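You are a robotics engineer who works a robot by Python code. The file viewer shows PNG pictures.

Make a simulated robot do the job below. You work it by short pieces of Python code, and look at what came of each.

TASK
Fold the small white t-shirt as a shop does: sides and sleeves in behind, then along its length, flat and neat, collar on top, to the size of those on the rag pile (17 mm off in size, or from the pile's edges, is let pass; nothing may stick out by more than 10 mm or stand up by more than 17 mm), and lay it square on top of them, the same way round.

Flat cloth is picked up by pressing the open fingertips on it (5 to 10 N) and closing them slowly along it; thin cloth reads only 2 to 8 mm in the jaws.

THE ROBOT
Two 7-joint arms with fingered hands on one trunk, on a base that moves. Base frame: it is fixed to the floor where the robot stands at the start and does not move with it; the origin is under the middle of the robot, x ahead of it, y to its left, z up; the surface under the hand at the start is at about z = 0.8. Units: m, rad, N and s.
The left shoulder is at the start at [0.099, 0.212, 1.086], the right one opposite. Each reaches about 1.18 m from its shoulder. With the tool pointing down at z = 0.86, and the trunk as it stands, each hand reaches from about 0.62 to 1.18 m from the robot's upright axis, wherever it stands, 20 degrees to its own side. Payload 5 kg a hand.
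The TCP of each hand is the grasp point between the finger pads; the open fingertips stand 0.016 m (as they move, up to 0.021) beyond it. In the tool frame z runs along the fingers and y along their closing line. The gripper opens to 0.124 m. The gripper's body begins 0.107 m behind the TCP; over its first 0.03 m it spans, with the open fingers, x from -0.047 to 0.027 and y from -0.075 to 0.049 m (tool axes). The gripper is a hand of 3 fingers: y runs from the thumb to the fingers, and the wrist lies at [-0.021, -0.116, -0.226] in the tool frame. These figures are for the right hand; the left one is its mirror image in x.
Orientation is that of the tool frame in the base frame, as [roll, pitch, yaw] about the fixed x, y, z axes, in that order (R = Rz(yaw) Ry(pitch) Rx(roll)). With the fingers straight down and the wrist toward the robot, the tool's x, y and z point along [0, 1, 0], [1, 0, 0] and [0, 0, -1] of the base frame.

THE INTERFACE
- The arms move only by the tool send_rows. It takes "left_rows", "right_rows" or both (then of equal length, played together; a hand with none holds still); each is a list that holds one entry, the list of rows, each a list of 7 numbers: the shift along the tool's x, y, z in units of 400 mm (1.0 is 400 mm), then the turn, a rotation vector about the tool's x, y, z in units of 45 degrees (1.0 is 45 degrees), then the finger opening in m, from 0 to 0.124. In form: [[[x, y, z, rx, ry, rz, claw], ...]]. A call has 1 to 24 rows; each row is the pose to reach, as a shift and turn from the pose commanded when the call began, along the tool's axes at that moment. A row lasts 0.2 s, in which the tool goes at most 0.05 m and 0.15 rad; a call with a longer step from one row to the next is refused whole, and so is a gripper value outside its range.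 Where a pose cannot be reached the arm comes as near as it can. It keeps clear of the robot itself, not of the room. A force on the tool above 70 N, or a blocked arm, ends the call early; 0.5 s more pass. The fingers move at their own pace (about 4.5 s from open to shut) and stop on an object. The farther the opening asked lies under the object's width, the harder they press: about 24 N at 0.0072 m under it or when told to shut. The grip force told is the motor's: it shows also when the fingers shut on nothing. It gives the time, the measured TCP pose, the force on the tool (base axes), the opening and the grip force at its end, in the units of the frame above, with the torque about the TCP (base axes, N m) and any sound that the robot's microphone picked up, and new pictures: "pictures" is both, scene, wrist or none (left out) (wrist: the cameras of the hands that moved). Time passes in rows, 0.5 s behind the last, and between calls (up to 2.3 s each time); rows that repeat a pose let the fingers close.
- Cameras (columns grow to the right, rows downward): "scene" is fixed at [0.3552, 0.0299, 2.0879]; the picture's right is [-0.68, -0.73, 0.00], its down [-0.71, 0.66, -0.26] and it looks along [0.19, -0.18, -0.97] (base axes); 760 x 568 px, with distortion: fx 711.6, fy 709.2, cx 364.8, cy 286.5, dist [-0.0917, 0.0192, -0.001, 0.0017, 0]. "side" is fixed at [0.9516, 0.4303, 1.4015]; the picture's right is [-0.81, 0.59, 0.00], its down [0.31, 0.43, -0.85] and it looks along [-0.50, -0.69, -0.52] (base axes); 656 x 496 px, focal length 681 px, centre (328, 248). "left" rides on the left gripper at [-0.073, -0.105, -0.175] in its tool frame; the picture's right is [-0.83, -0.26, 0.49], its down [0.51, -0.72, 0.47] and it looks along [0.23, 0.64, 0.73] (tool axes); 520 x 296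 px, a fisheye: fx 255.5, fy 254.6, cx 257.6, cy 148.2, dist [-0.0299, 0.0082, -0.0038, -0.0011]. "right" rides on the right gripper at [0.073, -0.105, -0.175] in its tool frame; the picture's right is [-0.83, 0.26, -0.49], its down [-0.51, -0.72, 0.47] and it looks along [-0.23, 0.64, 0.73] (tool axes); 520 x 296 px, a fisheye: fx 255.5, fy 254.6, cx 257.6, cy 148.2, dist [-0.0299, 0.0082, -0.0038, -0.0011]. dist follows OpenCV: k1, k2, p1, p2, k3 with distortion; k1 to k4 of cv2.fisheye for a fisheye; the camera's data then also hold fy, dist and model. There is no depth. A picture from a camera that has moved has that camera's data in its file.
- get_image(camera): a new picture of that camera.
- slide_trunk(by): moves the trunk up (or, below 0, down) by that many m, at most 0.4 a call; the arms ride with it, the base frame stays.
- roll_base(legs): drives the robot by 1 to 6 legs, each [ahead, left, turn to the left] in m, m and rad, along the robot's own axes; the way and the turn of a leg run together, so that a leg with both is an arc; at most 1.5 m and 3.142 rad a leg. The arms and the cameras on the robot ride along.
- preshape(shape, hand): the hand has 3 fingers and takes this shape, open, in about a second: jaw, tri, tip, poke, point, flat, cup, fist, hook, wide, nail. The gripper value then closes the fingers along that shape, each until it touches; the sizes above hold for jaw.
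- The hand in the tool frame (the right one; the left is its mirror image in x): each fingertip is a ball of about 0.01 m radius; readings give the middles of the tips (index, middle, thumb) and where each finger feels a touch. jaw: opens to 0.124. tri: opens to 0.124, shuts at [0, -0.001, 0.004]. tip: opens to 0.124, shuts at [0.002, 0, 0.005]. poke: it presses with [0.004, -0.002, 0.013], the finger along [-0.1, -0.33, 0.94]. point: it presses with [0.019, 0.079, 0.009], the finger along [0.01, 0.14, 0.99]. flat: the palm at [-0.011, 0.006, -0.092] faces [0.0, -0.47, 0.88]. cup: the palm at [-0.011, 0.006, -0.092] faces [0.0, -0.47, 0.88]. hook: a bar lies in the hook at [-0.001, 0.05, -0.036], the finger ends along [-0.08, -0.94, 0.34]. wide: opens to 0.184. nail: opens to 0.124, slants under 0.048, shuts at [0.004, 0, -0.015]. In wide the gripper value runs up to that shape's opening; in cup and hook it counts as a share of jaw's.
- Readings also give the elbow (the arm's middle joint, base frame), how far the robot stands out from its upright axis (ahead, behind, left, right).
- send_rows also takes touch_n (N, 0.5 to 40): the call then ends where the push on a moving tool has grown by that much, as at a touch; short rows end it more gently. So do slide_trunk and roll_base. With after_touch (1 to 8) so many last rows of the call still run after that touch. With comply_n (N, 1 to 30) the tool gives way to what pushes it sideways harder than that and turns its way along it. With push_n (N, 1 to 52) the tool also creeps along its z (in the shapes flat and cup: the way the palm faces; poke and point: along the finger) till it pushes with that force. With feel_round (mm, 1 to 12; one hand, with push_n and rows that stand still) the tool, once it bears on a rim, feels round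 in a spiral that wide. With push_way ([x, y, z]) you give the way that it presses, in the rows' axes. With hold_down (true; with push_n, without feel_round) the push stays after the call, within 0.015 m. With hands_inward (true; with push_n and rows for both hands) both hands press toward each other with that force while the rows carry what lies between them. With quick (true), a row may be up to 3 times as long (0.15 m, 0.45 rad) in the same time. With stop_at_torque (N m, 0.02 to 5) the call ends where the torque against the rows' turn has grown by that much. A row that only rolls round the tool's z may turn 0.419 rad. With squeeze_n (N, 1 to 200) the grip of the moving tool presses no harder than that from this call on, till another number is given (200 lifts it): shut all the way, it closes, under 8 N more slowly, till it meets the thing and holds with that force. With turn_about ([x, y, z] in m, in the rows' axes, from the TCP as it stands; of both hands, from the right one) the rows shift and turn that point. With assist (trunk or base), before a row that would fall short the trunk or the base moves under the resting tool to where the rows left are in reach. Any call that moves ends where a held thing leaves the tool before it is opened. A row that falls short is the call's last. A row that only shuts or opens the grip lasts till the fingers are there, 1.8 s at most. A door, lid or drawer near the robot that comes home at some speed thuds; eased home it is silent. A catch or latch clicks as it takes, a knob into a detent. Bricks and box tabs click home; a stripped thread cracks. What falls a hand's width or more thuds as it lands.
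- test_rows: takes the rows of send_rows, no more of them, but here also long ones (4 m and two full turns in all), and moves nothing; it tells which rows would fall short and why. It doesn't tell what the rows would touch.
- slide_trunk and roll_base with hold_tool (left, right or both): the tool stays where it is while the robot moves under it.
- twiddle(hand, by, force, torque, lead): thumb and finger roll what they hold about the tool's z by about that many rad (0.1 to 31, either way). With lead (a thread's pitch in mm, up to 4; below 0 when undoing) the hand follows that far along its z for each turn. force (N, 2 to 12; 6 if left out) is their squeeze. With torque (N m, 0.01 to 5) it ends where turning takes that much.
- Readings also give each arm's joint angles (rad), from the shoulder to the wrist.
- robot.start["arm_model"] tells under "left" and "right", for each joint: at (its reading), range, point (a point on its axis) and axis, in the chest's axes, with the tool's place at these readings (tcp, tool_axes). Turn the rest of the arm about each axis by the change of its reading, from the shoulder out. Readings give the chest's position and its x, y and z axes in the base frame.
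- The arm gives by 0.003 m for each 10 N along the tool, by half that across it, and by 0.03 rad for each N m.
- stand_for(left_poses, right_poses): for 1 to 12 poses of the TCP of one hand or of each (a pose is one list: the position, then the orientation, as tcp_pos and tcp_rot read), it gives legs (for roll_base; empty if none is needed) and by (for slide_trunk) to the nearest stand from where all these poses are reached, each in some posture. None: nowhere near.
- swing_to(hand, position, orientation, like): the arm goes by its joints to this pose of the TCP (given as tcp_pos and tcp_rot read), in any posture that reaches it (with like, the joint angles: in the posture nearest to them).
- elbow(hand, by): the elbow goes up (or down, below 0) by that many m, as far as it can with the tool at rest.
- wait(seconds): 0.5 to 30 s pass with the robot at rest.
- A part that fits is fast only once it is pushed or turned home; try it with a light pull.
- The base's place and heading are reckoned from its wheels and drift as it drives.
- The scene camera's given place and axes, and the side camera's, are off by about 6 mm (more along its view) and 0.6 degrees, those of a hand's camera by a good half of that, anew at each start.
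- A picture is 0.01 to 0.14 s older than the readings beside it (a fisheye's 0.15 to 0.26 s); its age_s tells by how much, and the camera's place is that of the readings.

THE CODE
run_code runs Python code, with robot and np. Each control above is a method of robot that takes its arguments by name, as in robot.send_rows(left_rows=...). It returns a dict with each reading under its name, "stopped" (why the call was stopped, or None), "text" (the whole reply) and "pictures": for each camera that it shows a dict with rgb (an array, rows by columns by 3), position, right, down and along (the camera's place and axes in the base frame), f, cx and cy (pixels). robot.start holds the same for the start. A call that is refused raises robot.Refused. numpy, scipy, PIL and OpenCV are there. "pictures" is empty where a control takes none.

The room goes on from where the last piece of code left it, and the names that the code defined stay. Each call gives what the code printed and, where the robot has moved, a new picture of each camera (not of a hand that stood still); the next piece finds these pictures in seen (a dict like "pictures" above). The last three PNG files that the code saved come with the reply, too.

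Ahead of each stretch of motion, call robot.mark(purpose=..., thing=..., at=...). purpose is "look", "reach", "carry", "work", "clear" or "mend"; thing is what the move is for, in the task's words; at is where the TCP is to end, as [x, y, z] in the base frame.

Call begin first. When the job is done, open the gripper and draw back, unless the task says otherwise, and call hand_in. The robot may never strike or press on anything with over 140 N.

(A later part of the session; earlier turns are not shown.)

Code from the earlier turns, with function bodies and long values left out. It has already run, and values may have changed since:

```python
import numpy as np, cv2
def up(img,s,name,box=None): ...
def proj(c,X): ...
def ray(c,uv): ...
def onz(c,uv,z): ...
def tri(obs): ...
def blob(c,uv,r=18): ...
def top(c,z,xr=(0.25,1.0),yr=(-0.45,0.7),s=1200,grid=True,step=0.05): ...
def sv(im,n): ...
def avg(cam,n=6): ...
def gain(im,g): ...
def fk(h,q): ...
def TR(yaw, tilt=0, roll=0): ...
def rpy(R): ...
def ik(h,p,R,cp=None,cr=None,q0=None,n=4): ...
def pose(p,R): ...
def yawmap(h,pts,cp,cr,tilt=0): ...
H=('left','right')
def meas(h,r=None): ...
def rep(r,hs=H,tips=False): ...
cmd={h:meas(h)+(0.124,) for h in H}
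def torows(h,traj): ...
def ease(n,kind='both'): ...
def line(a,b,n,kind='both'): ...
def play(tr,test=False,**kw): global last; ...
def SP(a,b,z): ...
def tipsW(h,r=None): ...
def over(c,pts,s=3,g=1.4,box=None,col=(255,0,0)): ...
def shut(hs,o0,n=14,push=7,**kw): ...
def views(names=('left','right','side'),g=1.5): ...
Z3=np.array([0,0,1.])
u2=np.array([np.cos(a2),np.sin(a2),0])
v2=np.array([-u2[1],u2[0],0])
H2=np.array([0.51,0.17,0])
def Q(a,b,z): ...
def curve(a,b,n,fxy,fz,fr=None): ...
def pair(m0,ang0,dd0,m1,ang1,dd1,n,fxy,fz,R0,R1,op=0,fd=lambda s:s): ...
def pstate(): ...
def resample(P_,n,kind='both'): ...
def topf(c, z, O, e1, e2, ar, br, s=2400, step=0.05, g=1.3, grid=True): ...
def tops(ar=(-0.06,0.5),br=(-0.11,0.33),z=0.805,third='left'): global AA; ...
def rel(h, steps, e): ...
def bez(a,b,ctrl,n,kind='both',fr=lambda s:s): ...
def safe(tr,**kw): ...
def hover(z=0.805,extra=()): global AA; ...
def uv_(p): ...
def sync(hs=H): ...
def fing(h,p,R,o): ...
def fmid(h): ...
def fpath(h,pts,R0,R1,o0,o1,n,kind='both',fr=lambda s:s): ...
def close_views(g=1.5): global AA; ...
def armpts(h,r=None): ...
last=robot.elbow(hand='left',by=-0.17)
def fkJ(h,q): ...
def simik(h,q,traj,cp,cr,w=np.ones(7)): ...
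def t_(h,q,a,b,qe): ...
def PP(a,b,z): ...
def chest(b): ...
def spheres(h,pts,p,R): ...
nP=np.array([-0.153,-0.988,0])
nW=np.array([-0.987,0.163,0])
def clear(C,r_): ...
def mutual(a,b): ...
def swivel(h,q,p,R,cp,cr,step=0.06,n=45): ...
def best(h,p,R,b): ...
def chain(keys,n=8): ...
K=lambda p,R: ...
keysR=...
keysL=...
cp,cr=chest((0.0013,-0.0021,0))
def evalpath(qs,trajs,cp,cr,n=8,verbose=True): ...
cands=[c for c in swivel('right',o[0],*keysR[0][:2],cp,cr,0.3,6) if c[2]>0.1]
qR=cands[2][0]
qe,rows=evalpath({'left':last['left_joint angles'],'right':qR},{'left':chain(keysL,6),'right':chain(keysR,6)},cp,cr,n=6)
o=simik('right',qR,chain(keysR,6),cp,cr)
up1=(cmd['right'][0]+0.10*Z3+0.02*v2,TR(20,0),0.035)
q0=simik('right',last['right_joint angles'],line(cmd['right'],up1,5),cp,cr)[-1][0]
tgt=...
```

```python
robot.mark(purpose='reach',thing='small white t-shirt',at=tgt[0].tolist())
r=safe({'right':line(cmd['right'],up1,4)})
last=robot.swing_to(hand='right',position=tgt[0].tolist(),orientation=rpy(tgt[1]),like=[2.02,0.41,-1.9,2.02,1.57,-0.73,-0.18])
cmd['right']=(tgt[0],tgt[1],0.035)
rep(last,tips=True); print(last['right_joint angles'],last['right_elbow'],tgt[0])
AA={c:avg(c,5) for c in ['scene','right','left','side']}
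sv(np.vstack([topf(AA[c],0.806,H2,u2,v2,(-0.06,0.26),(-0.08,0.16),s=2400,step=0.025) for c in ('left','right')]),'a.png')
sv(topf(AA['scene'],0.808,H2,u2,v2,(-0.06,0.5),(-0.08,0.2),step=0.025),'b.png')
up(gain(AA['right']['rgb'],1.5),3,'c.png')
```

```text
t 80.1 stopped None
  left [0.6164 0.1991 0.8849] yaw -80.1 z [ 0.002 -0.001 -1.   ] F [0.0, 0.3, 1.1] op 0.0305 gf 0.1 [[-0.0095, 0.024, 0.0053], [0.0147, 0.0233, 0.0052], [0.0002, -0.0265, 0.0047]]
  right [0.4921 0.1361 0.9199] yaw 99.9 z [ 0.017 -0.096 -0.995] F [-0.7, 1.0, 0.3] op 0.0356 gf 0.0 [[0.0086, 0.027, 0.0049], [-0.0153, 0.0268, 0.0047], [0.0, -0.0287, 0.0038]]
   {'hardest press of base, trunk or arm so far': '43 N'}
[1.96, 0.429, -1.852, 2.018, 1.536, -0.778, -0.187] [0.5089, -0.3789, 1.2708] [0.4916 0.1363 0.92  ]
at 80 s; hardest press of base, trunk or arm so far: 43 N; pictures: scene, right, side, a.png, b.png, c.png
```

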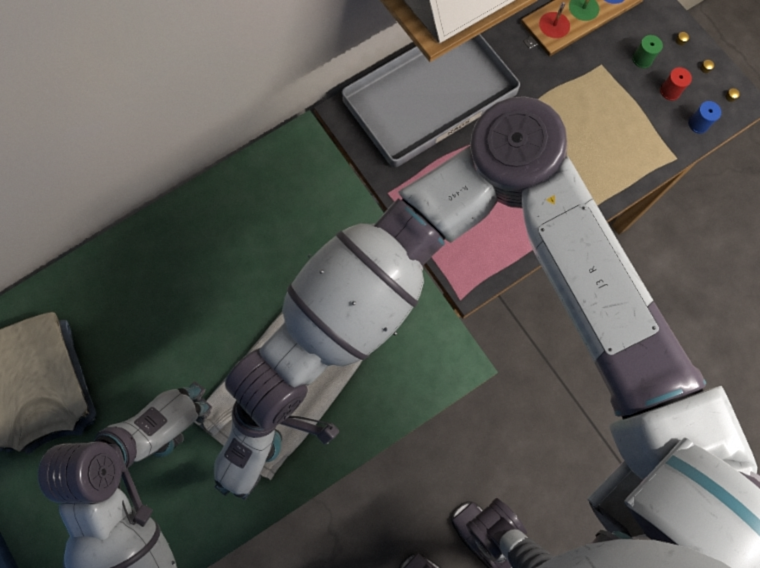

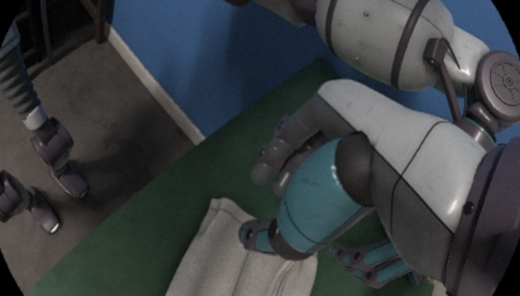

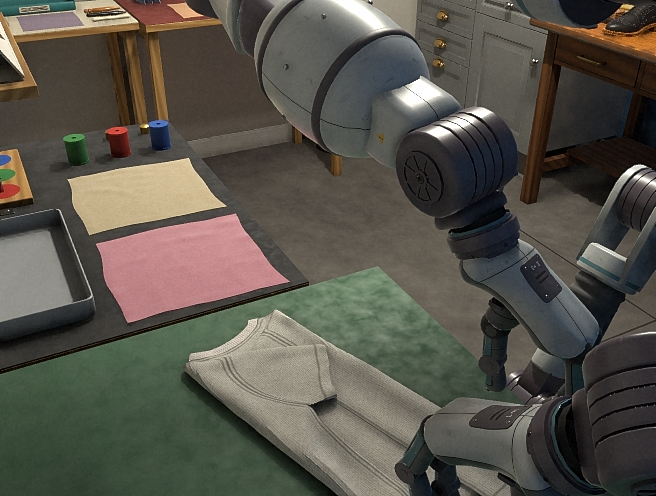

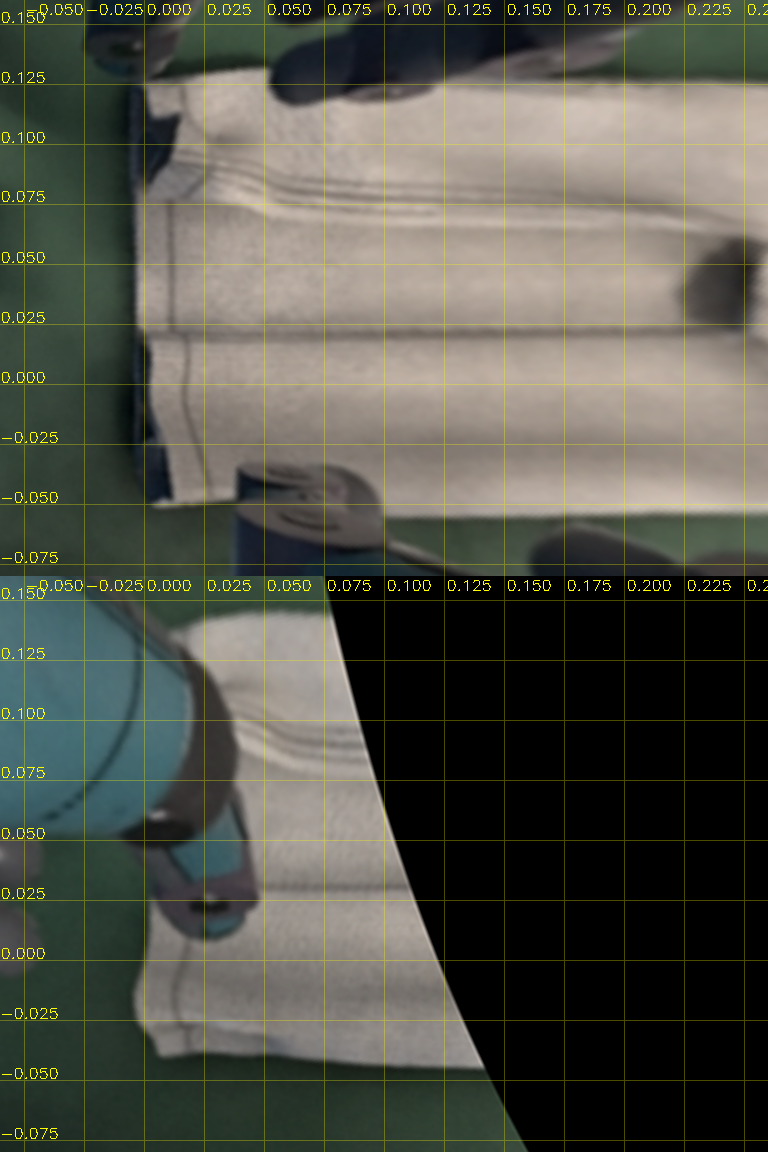

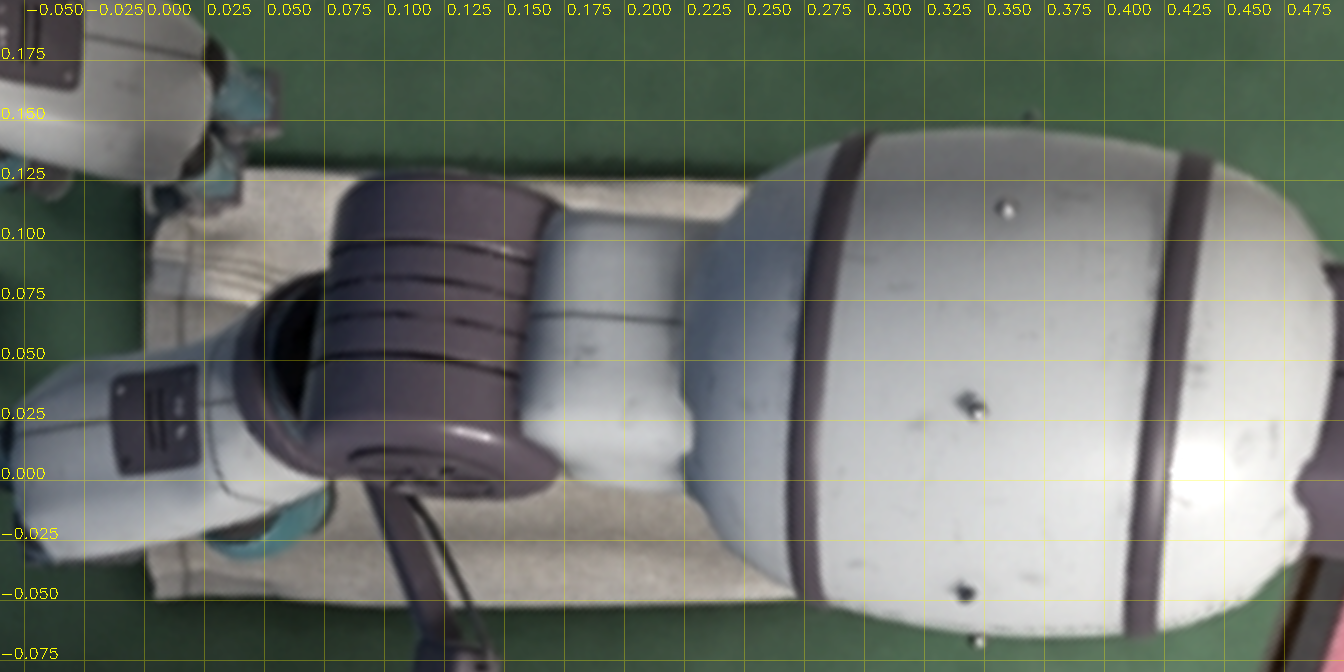

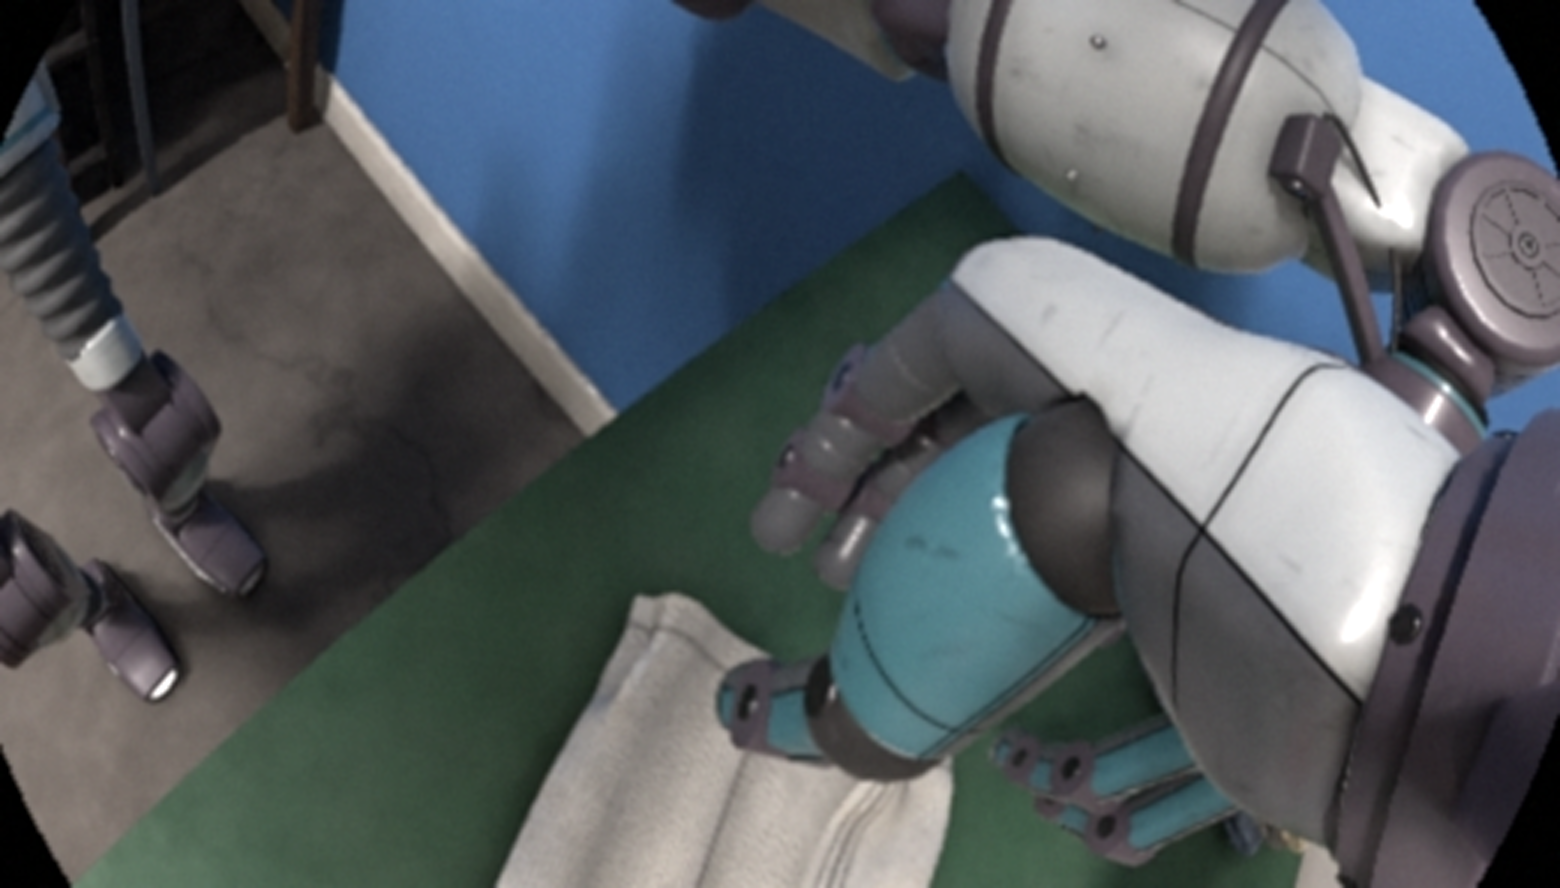

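```python
print('baseboard',onz(AA['right'],(107,39),0.0),onz(AA['right'],(195,146),0.0),'table corner',onz(AA['right'],(320,57),0.801))
def clear(C,r_):
    dp=(C-[0.71,0.585,0])@nP-r_
    dw=(C-[1.086,0.276,0])@nW-r_
    ox=np.maximum(0,0.37+0.155*C[:,1]-C[:,0]); dt=(np.hypot(ox,np.maximum(0,C[:,2]-0.801))-r_)[:9]
    return dp.min(),dw.min(),dt.min()
def check(tr,n=None):
    cp=np.array(last['chest position']); cr=np.array(last['chest axes']).T
    N=len(list(tr.values())[0]); full={h:tr.get(h,[cmd[h]]*N) for h in H}
    qe,rows=evalpath({h:last[h+'_joint angles'] for h in H},full,cp,cr,n=n or N)
    return rows.min(0)
gL=(Q(0.021,0.104,0.826),TR(-80,6),0.038); gR=(Q(0.026,-0.019,0.826),TR(100,-6),0.038)
tr={'left':bez(cmd['left'],gL,[gL[0]+0.045*Z3],7),'right':line(cmd['right'],gR,7)}
m=check(tr); assert m[:6].min()>0.02
robot.mark(purpose='reach',thing='small white t-shirt',at=gL[0].tolist())
r=safe(tr); rep(r)
r=play({h:[cmd[h]]*7 for h in H},push_n=7); rep(r,tips=True)
for h in H: print(h,[uv_(t) for t in tipsW(h)])
views()
```

```text
baseboard [-0.4903  0.787   0.    ] [0.3548 0.637  0.    ] table corner [0.4875 0.6066 0.801 ]
   Lpanel Lwall Ltab Rwall Rtab mutual mgL mgR errL errR
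0 [ 0.107  0.406  0.079  0.377  0.122  0.051  0.369  0.503 -0.001 -0.   ] [0.22 0.44 0.89] [ 0.51 -0.36  1.22]
t 81.9 stopped None
  left [0.6168 0.1674 0.8258] yaw -80.2 z [ 0.023 -0.104 -0.994] F [0.1, 0.2, 0.8] op 0.037 gf 0.0 
  right [0.4959 0.1404 0.8254] yaw 99.8 z [ 0.015 -0.098 -0.995] F [-1.0, 0.3, 0.4] op 0.037 gf 0.0 
   {"left joints allow a turn about the tool's z of": [2.793, -1.222], "right joints allow a turn about the tool's z of": [2.269, -1.571], 'hardest press of base, trunk or arm so far': '43 N'}
t 84.0 stopped None
  left [0.6162 0.1664 0.8214] yaw -80.2 z [ 0.024 -0.099 -0.995] F [0.9, 0.3, 8.2] op 0.0375 gf 0.2 [[-0.0093, 0.0284, 0.0057], [0.0154, 0.0299, 0.0054], [0.0007, -0.0291, 0.0042]]
  right [0.4956 0.1411 0.8201] yaw 99.8 z [ 0.015 -0.096 -0.995] F [0.2, 0.9, 6.6] op 0.0367 gf 0.0 [[0.0084, 0.0267, 0.004], [-0.0146, 0.0291, 0.0042], [-0.0002, -0.03, 0.0041]]
   {'left_mean force': [0.35, 0.42, 4.01], 'left_touch': [None, None, [-0.0042, -0.0339, 0.0164]], 'right_mean force': [-0.29, 0.8, 4.29], 'right_touch': [[0.0134, 0.0294, 0.0163], None, None], "left joints allow a turn about the tool's z of": [2.793, -1.222], "right joints allow a turn about the tool's z of": [2.269, -1.571], 'hardest press of base, trunk or arm so far': '43 N'}
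left [array([0.0508, 0.0946, 0.8185]), array([0.0523, 0.1193, 0.8192]), array([-0.0065,  0.1048,  0.8143])]
right [array([-0.0003, -0.0275,  0.8135]), array([-0.0025, -0.0045,  0.8131]), array([ 0.0562, -0.0191,  0.8189])]
at 84 s; hardest press of base, trunk or arm so far: 43 N; pictures: scene, right, left, side, a.png, b.png, c.png
```

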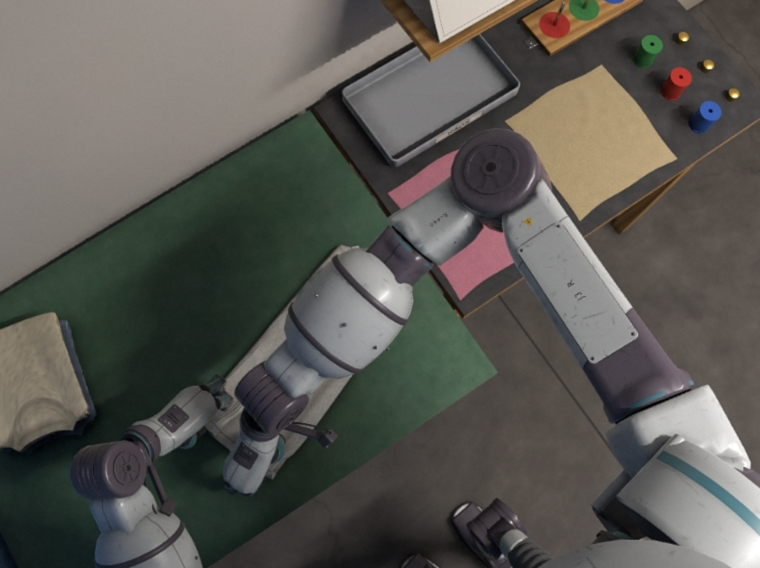

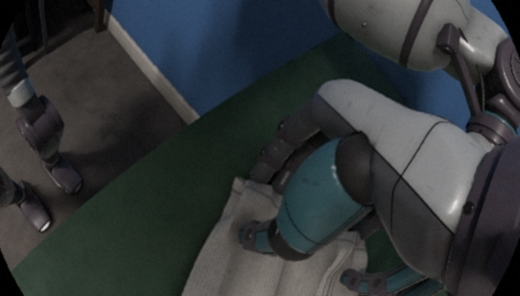

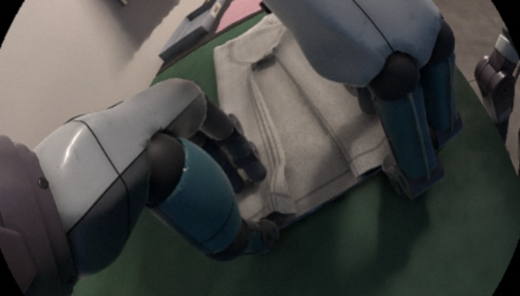

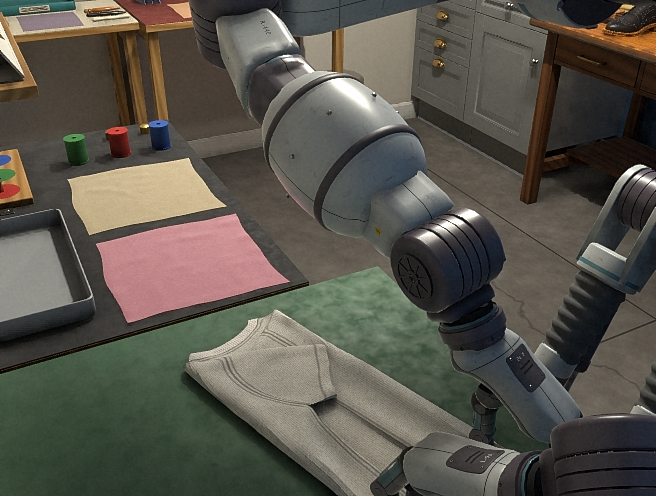

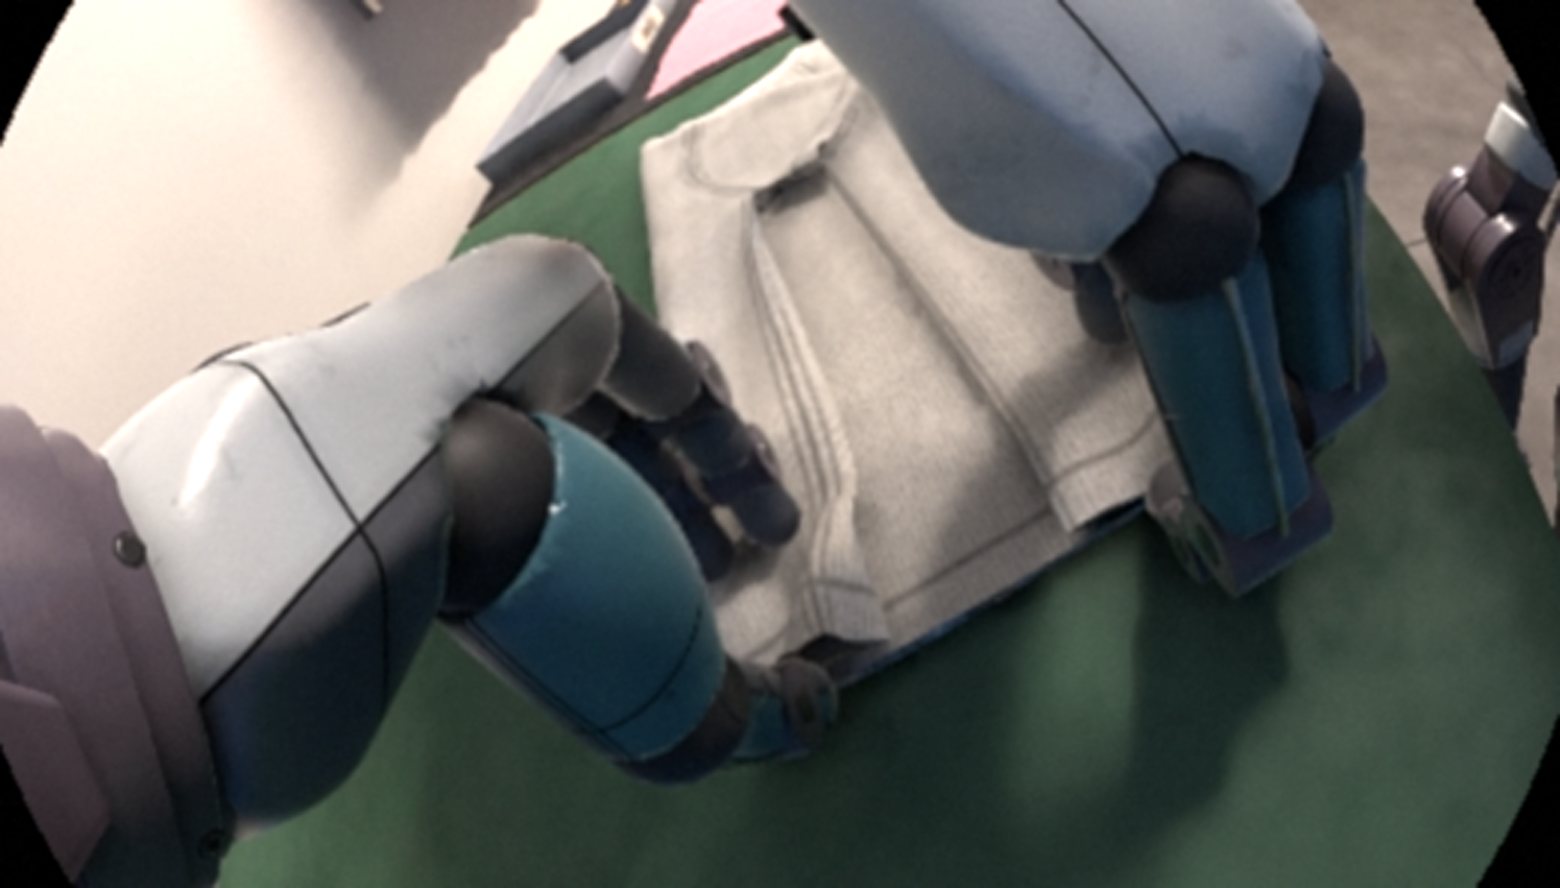

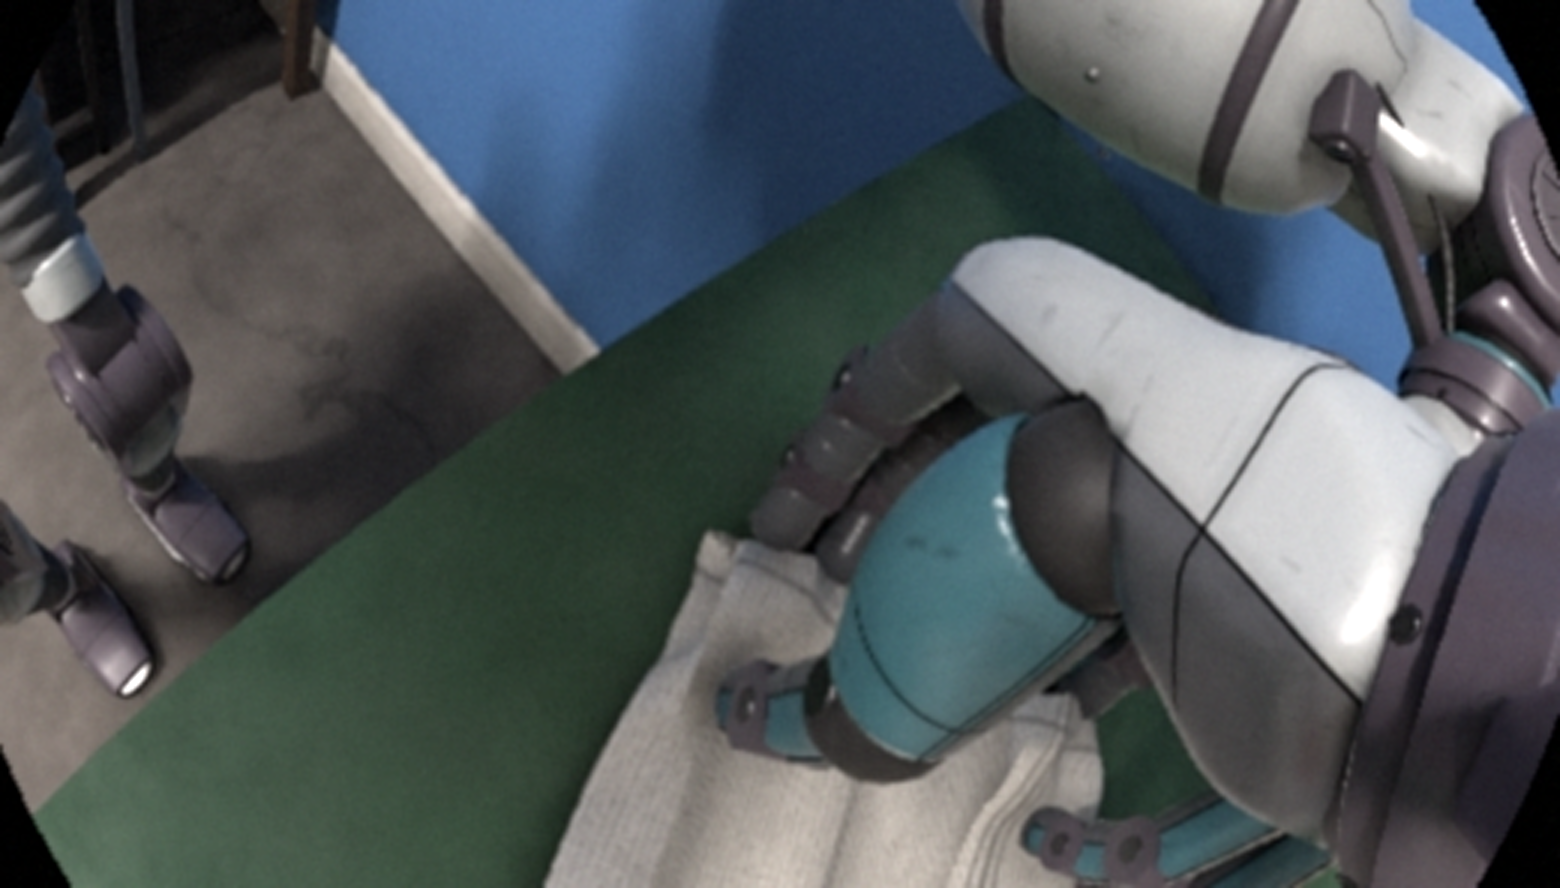

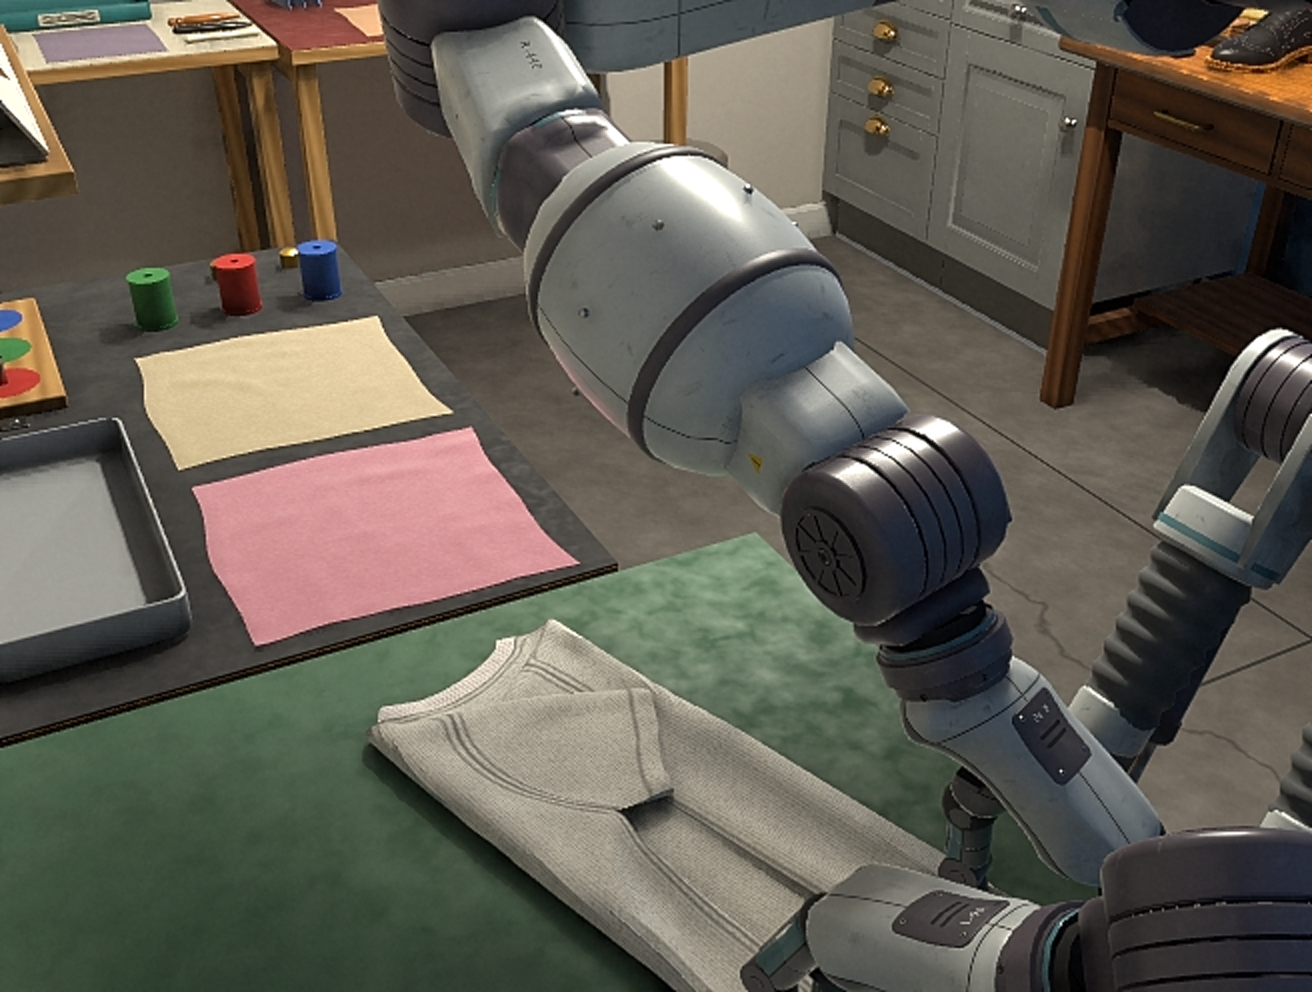

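```python
os_=[0.038,0.0345,0.031,0.0275,0.024,0.0205,0.017,0.0135,0,0,0,0]
fr=[0.0,0.1,0.2,0.3,0.4,0.5,0.6,0.72,0.86,1,1,1]
tl=[4.5,3,3,3,3,3,3,3,3,3,3,3]
tr={'left':[(cmd['left'][0]+0.014*f*u2,TR(-80,t),o) for o,f,t in zip(os_,fr,tl)],'right':[(cmd['right'][0]+0.019*f*u2,TR(100,-t),o) for o,f,t in zip(os_,fr,tl)]}
robot.mark(purpose='work',thing='small white t-shirt',at=tr['left'][-1][0].tolist())
r=play(tr,push_n=7); rep(r,tips=True)
for h in H: print(h,uv_(meas(h)[0]),[uv_(t) for t in tipsW(h)])
views()
```

```text
t 86.9 stopped None
  left [0.6185 0.1529 0.8183] yaw -80.2 z [ 0.011 -0.053 -0.999] F [-0.2, 1.8, 8.1] op 0.0097 gf 23.6 [[-0.0074, 0.0114, 0.0043], [0.0154, 0.0133, 0.003], [-0.001, -0.0065, 0.0008]]
  right [0.4989 0.1229 0.8179] yaw 99.9 z [ 0.01  -0.048 -0.999] F [0.6, 2.8, 8.4] op 0.0097 gf 24.5 [[0.0094, 0.0144, 0.0048], [-0.0151, 0.014, 0.0037], [0.0018, -0.0083, 0.001]]
   {'left_mean force': [-0.98, 1.82, 7.66], 'right_mean force': [0.15, 2.84, 7.91], 'right_touch': [[0.0147, 0.0146, 0.016], None, None], "left joints allow a turn about the tool's z of": [2.793, -1.396], "right joints allow a turn about the tool's z of": [2.269, -1.571], 'hardest press of base, trunk or arm so far': '43 N'}
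left [0.0357 0.1039 0.8183] [array([0.0473, 0.0964, 0.8146]), array([0.0492, 0.1192, 0.8161]), array([0.0292, 0.1029, 0.8171])]
right [ 0.0445 -0.0191  0.8179] [array([ 0.0303, -0.0285,  0.8124]), array([ 0.0307, -0.004 ,  0.8136]), array([ 0.0528, -0.0209,  0.8173])]
at 87 s; hardest press of base, trunk or arm so far: 43 N; pictures: scene, right, left, side, a.png, b.png, c.png
```

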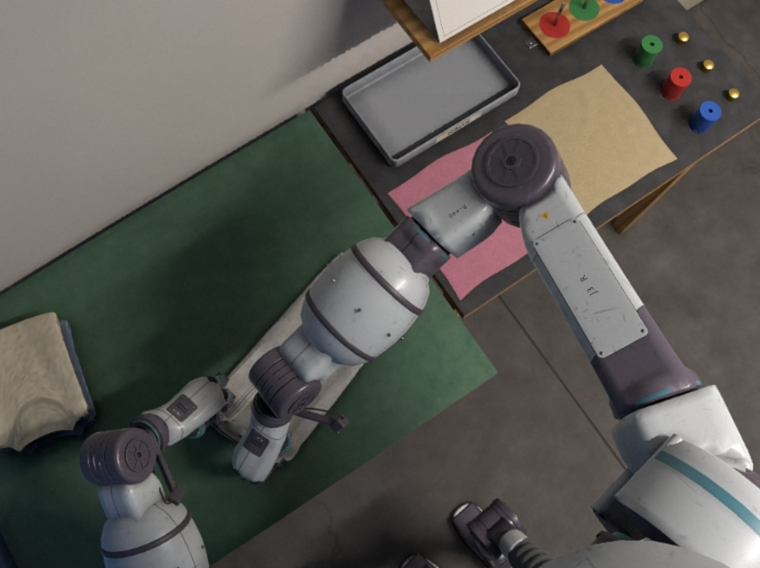

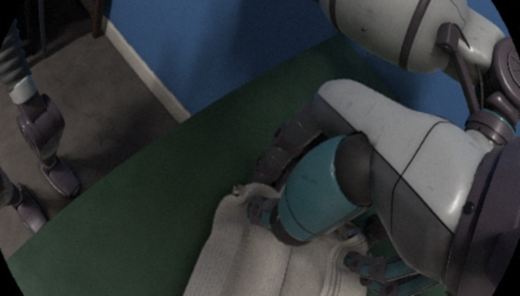

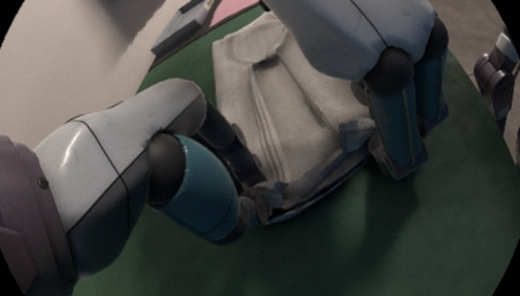

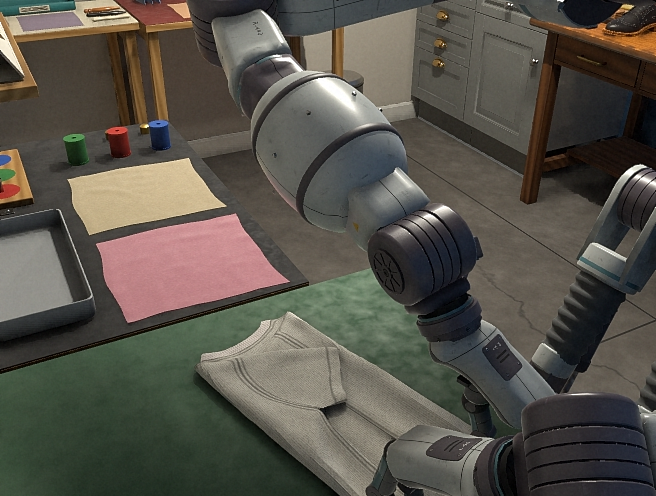

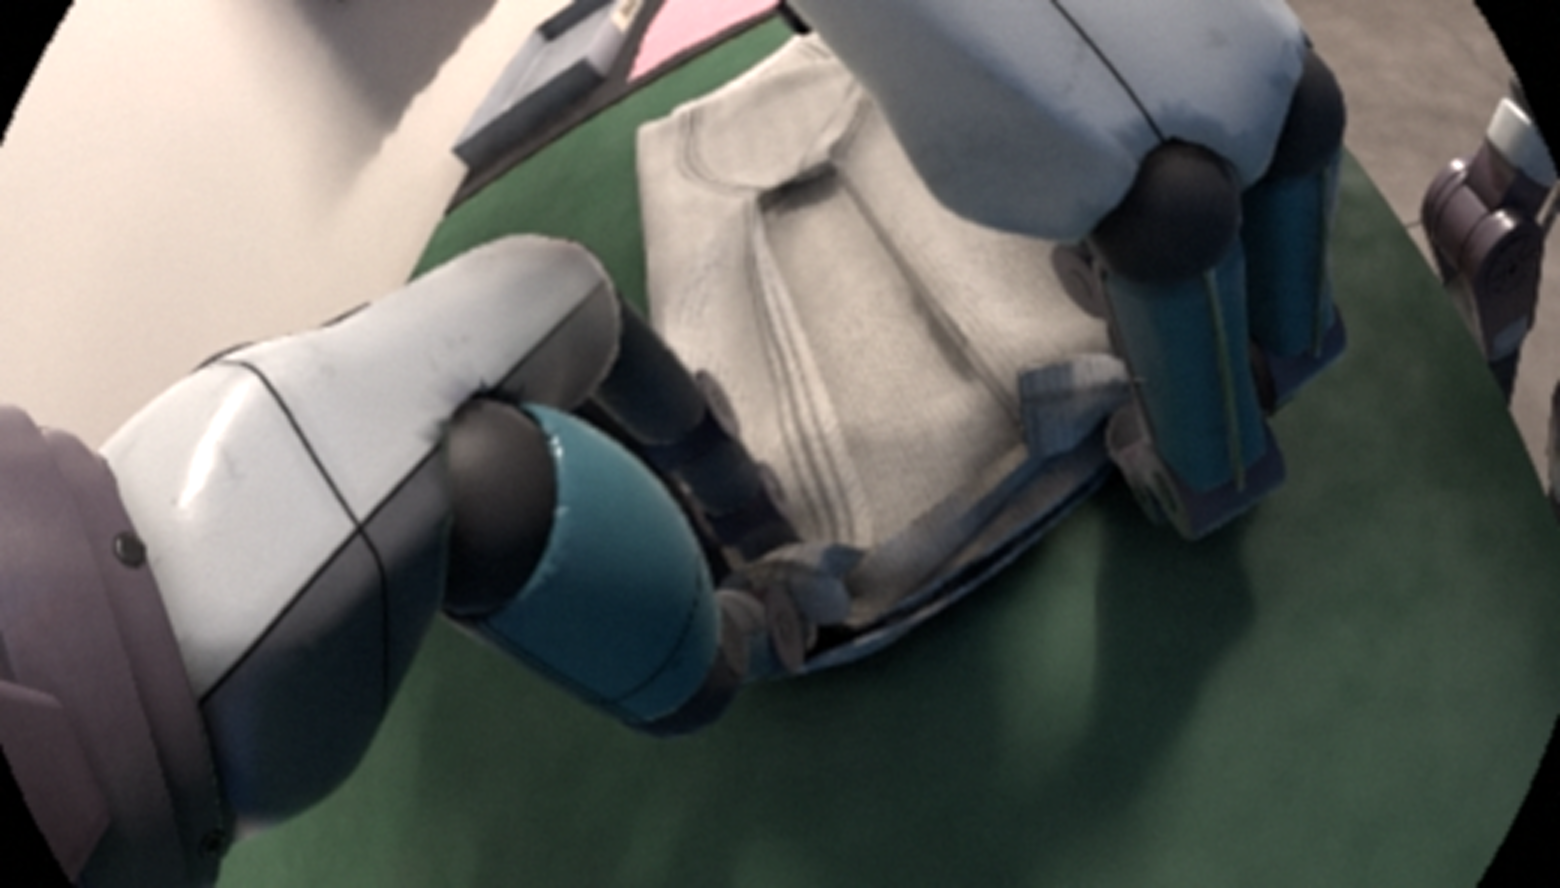

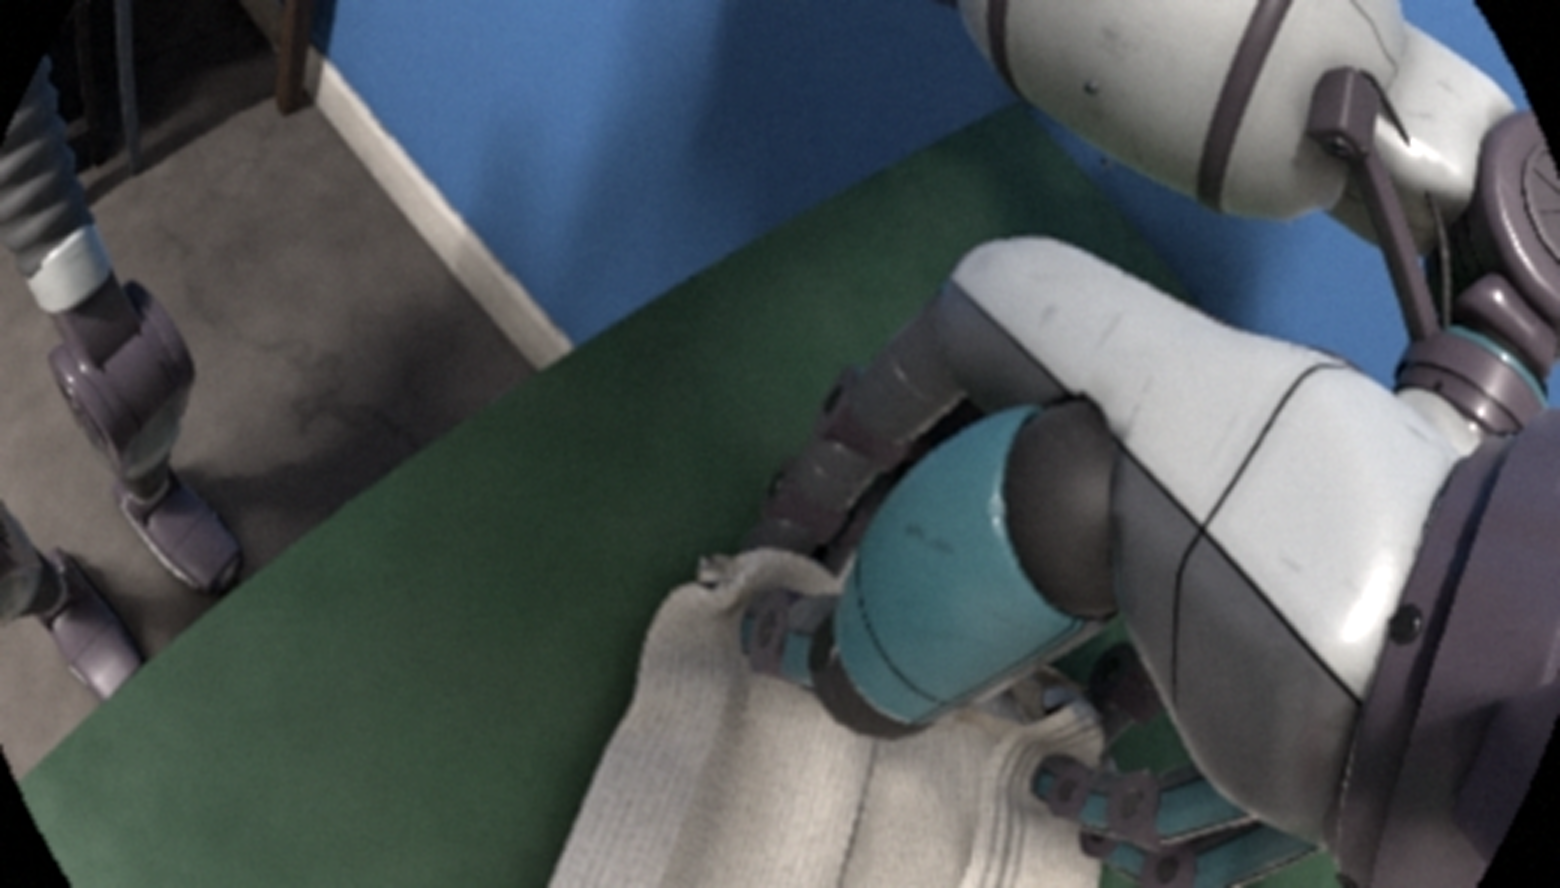

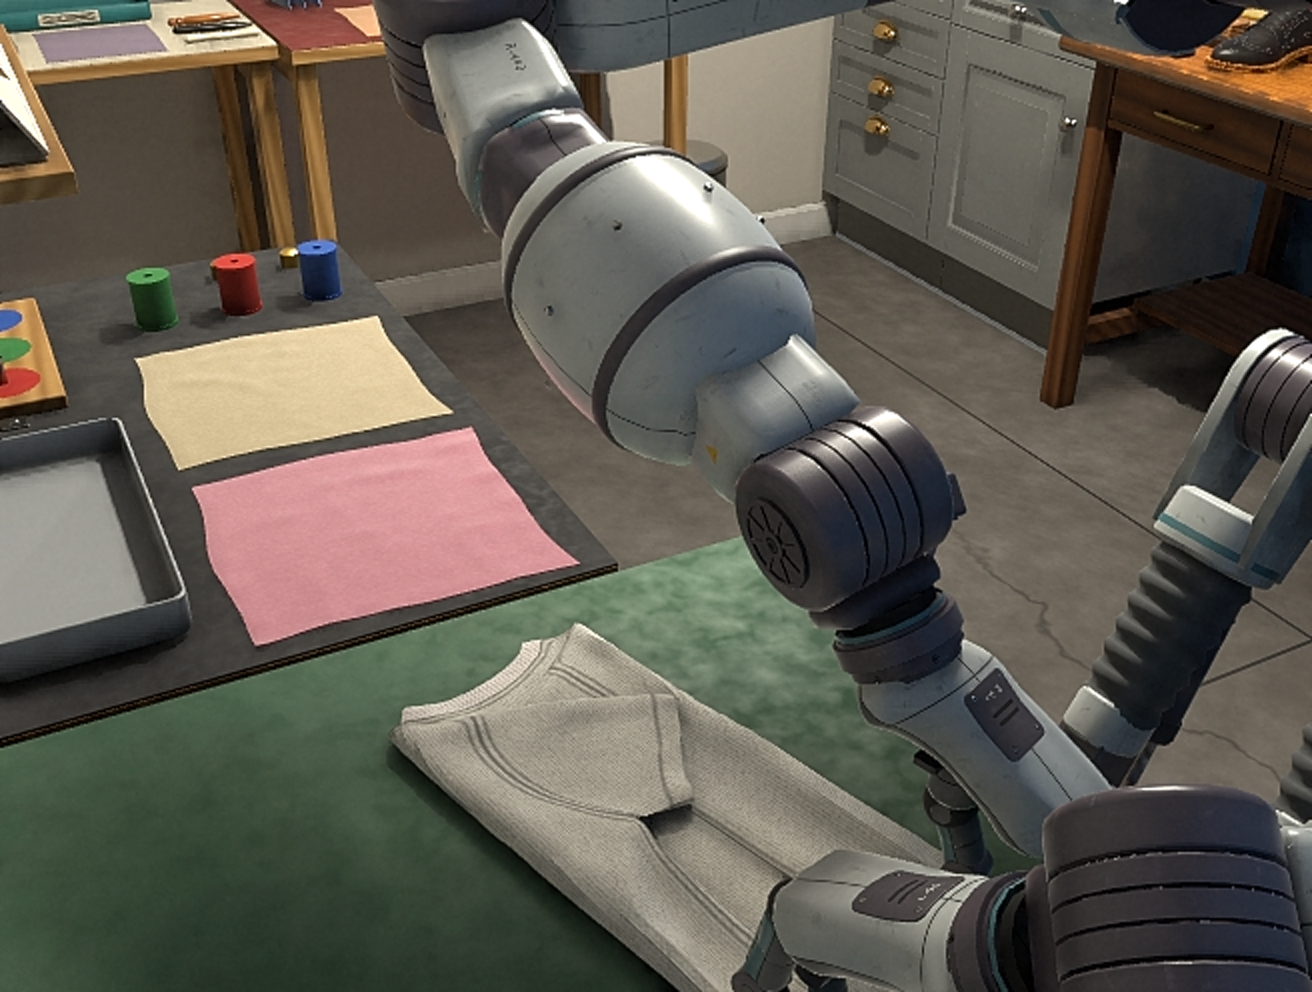

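```python
AB={c:avg(c,5) for c in ['scene','right','left','side']}
sv(np.vstack([topf(c['side'],0.808,H2,u2,v2,(0.0,0.5),(-0.08,0.16),step=0.025,g=1.1) for c in (AA,AB)]),'a.png')
up(gain(AB['left']['rgb'],2.0),7,'b.png',(220,100,420,250))
```

```text
at 87 s; hardest press of base, trunk or arm so far: 43 N; pictures: a.png, b.png
```

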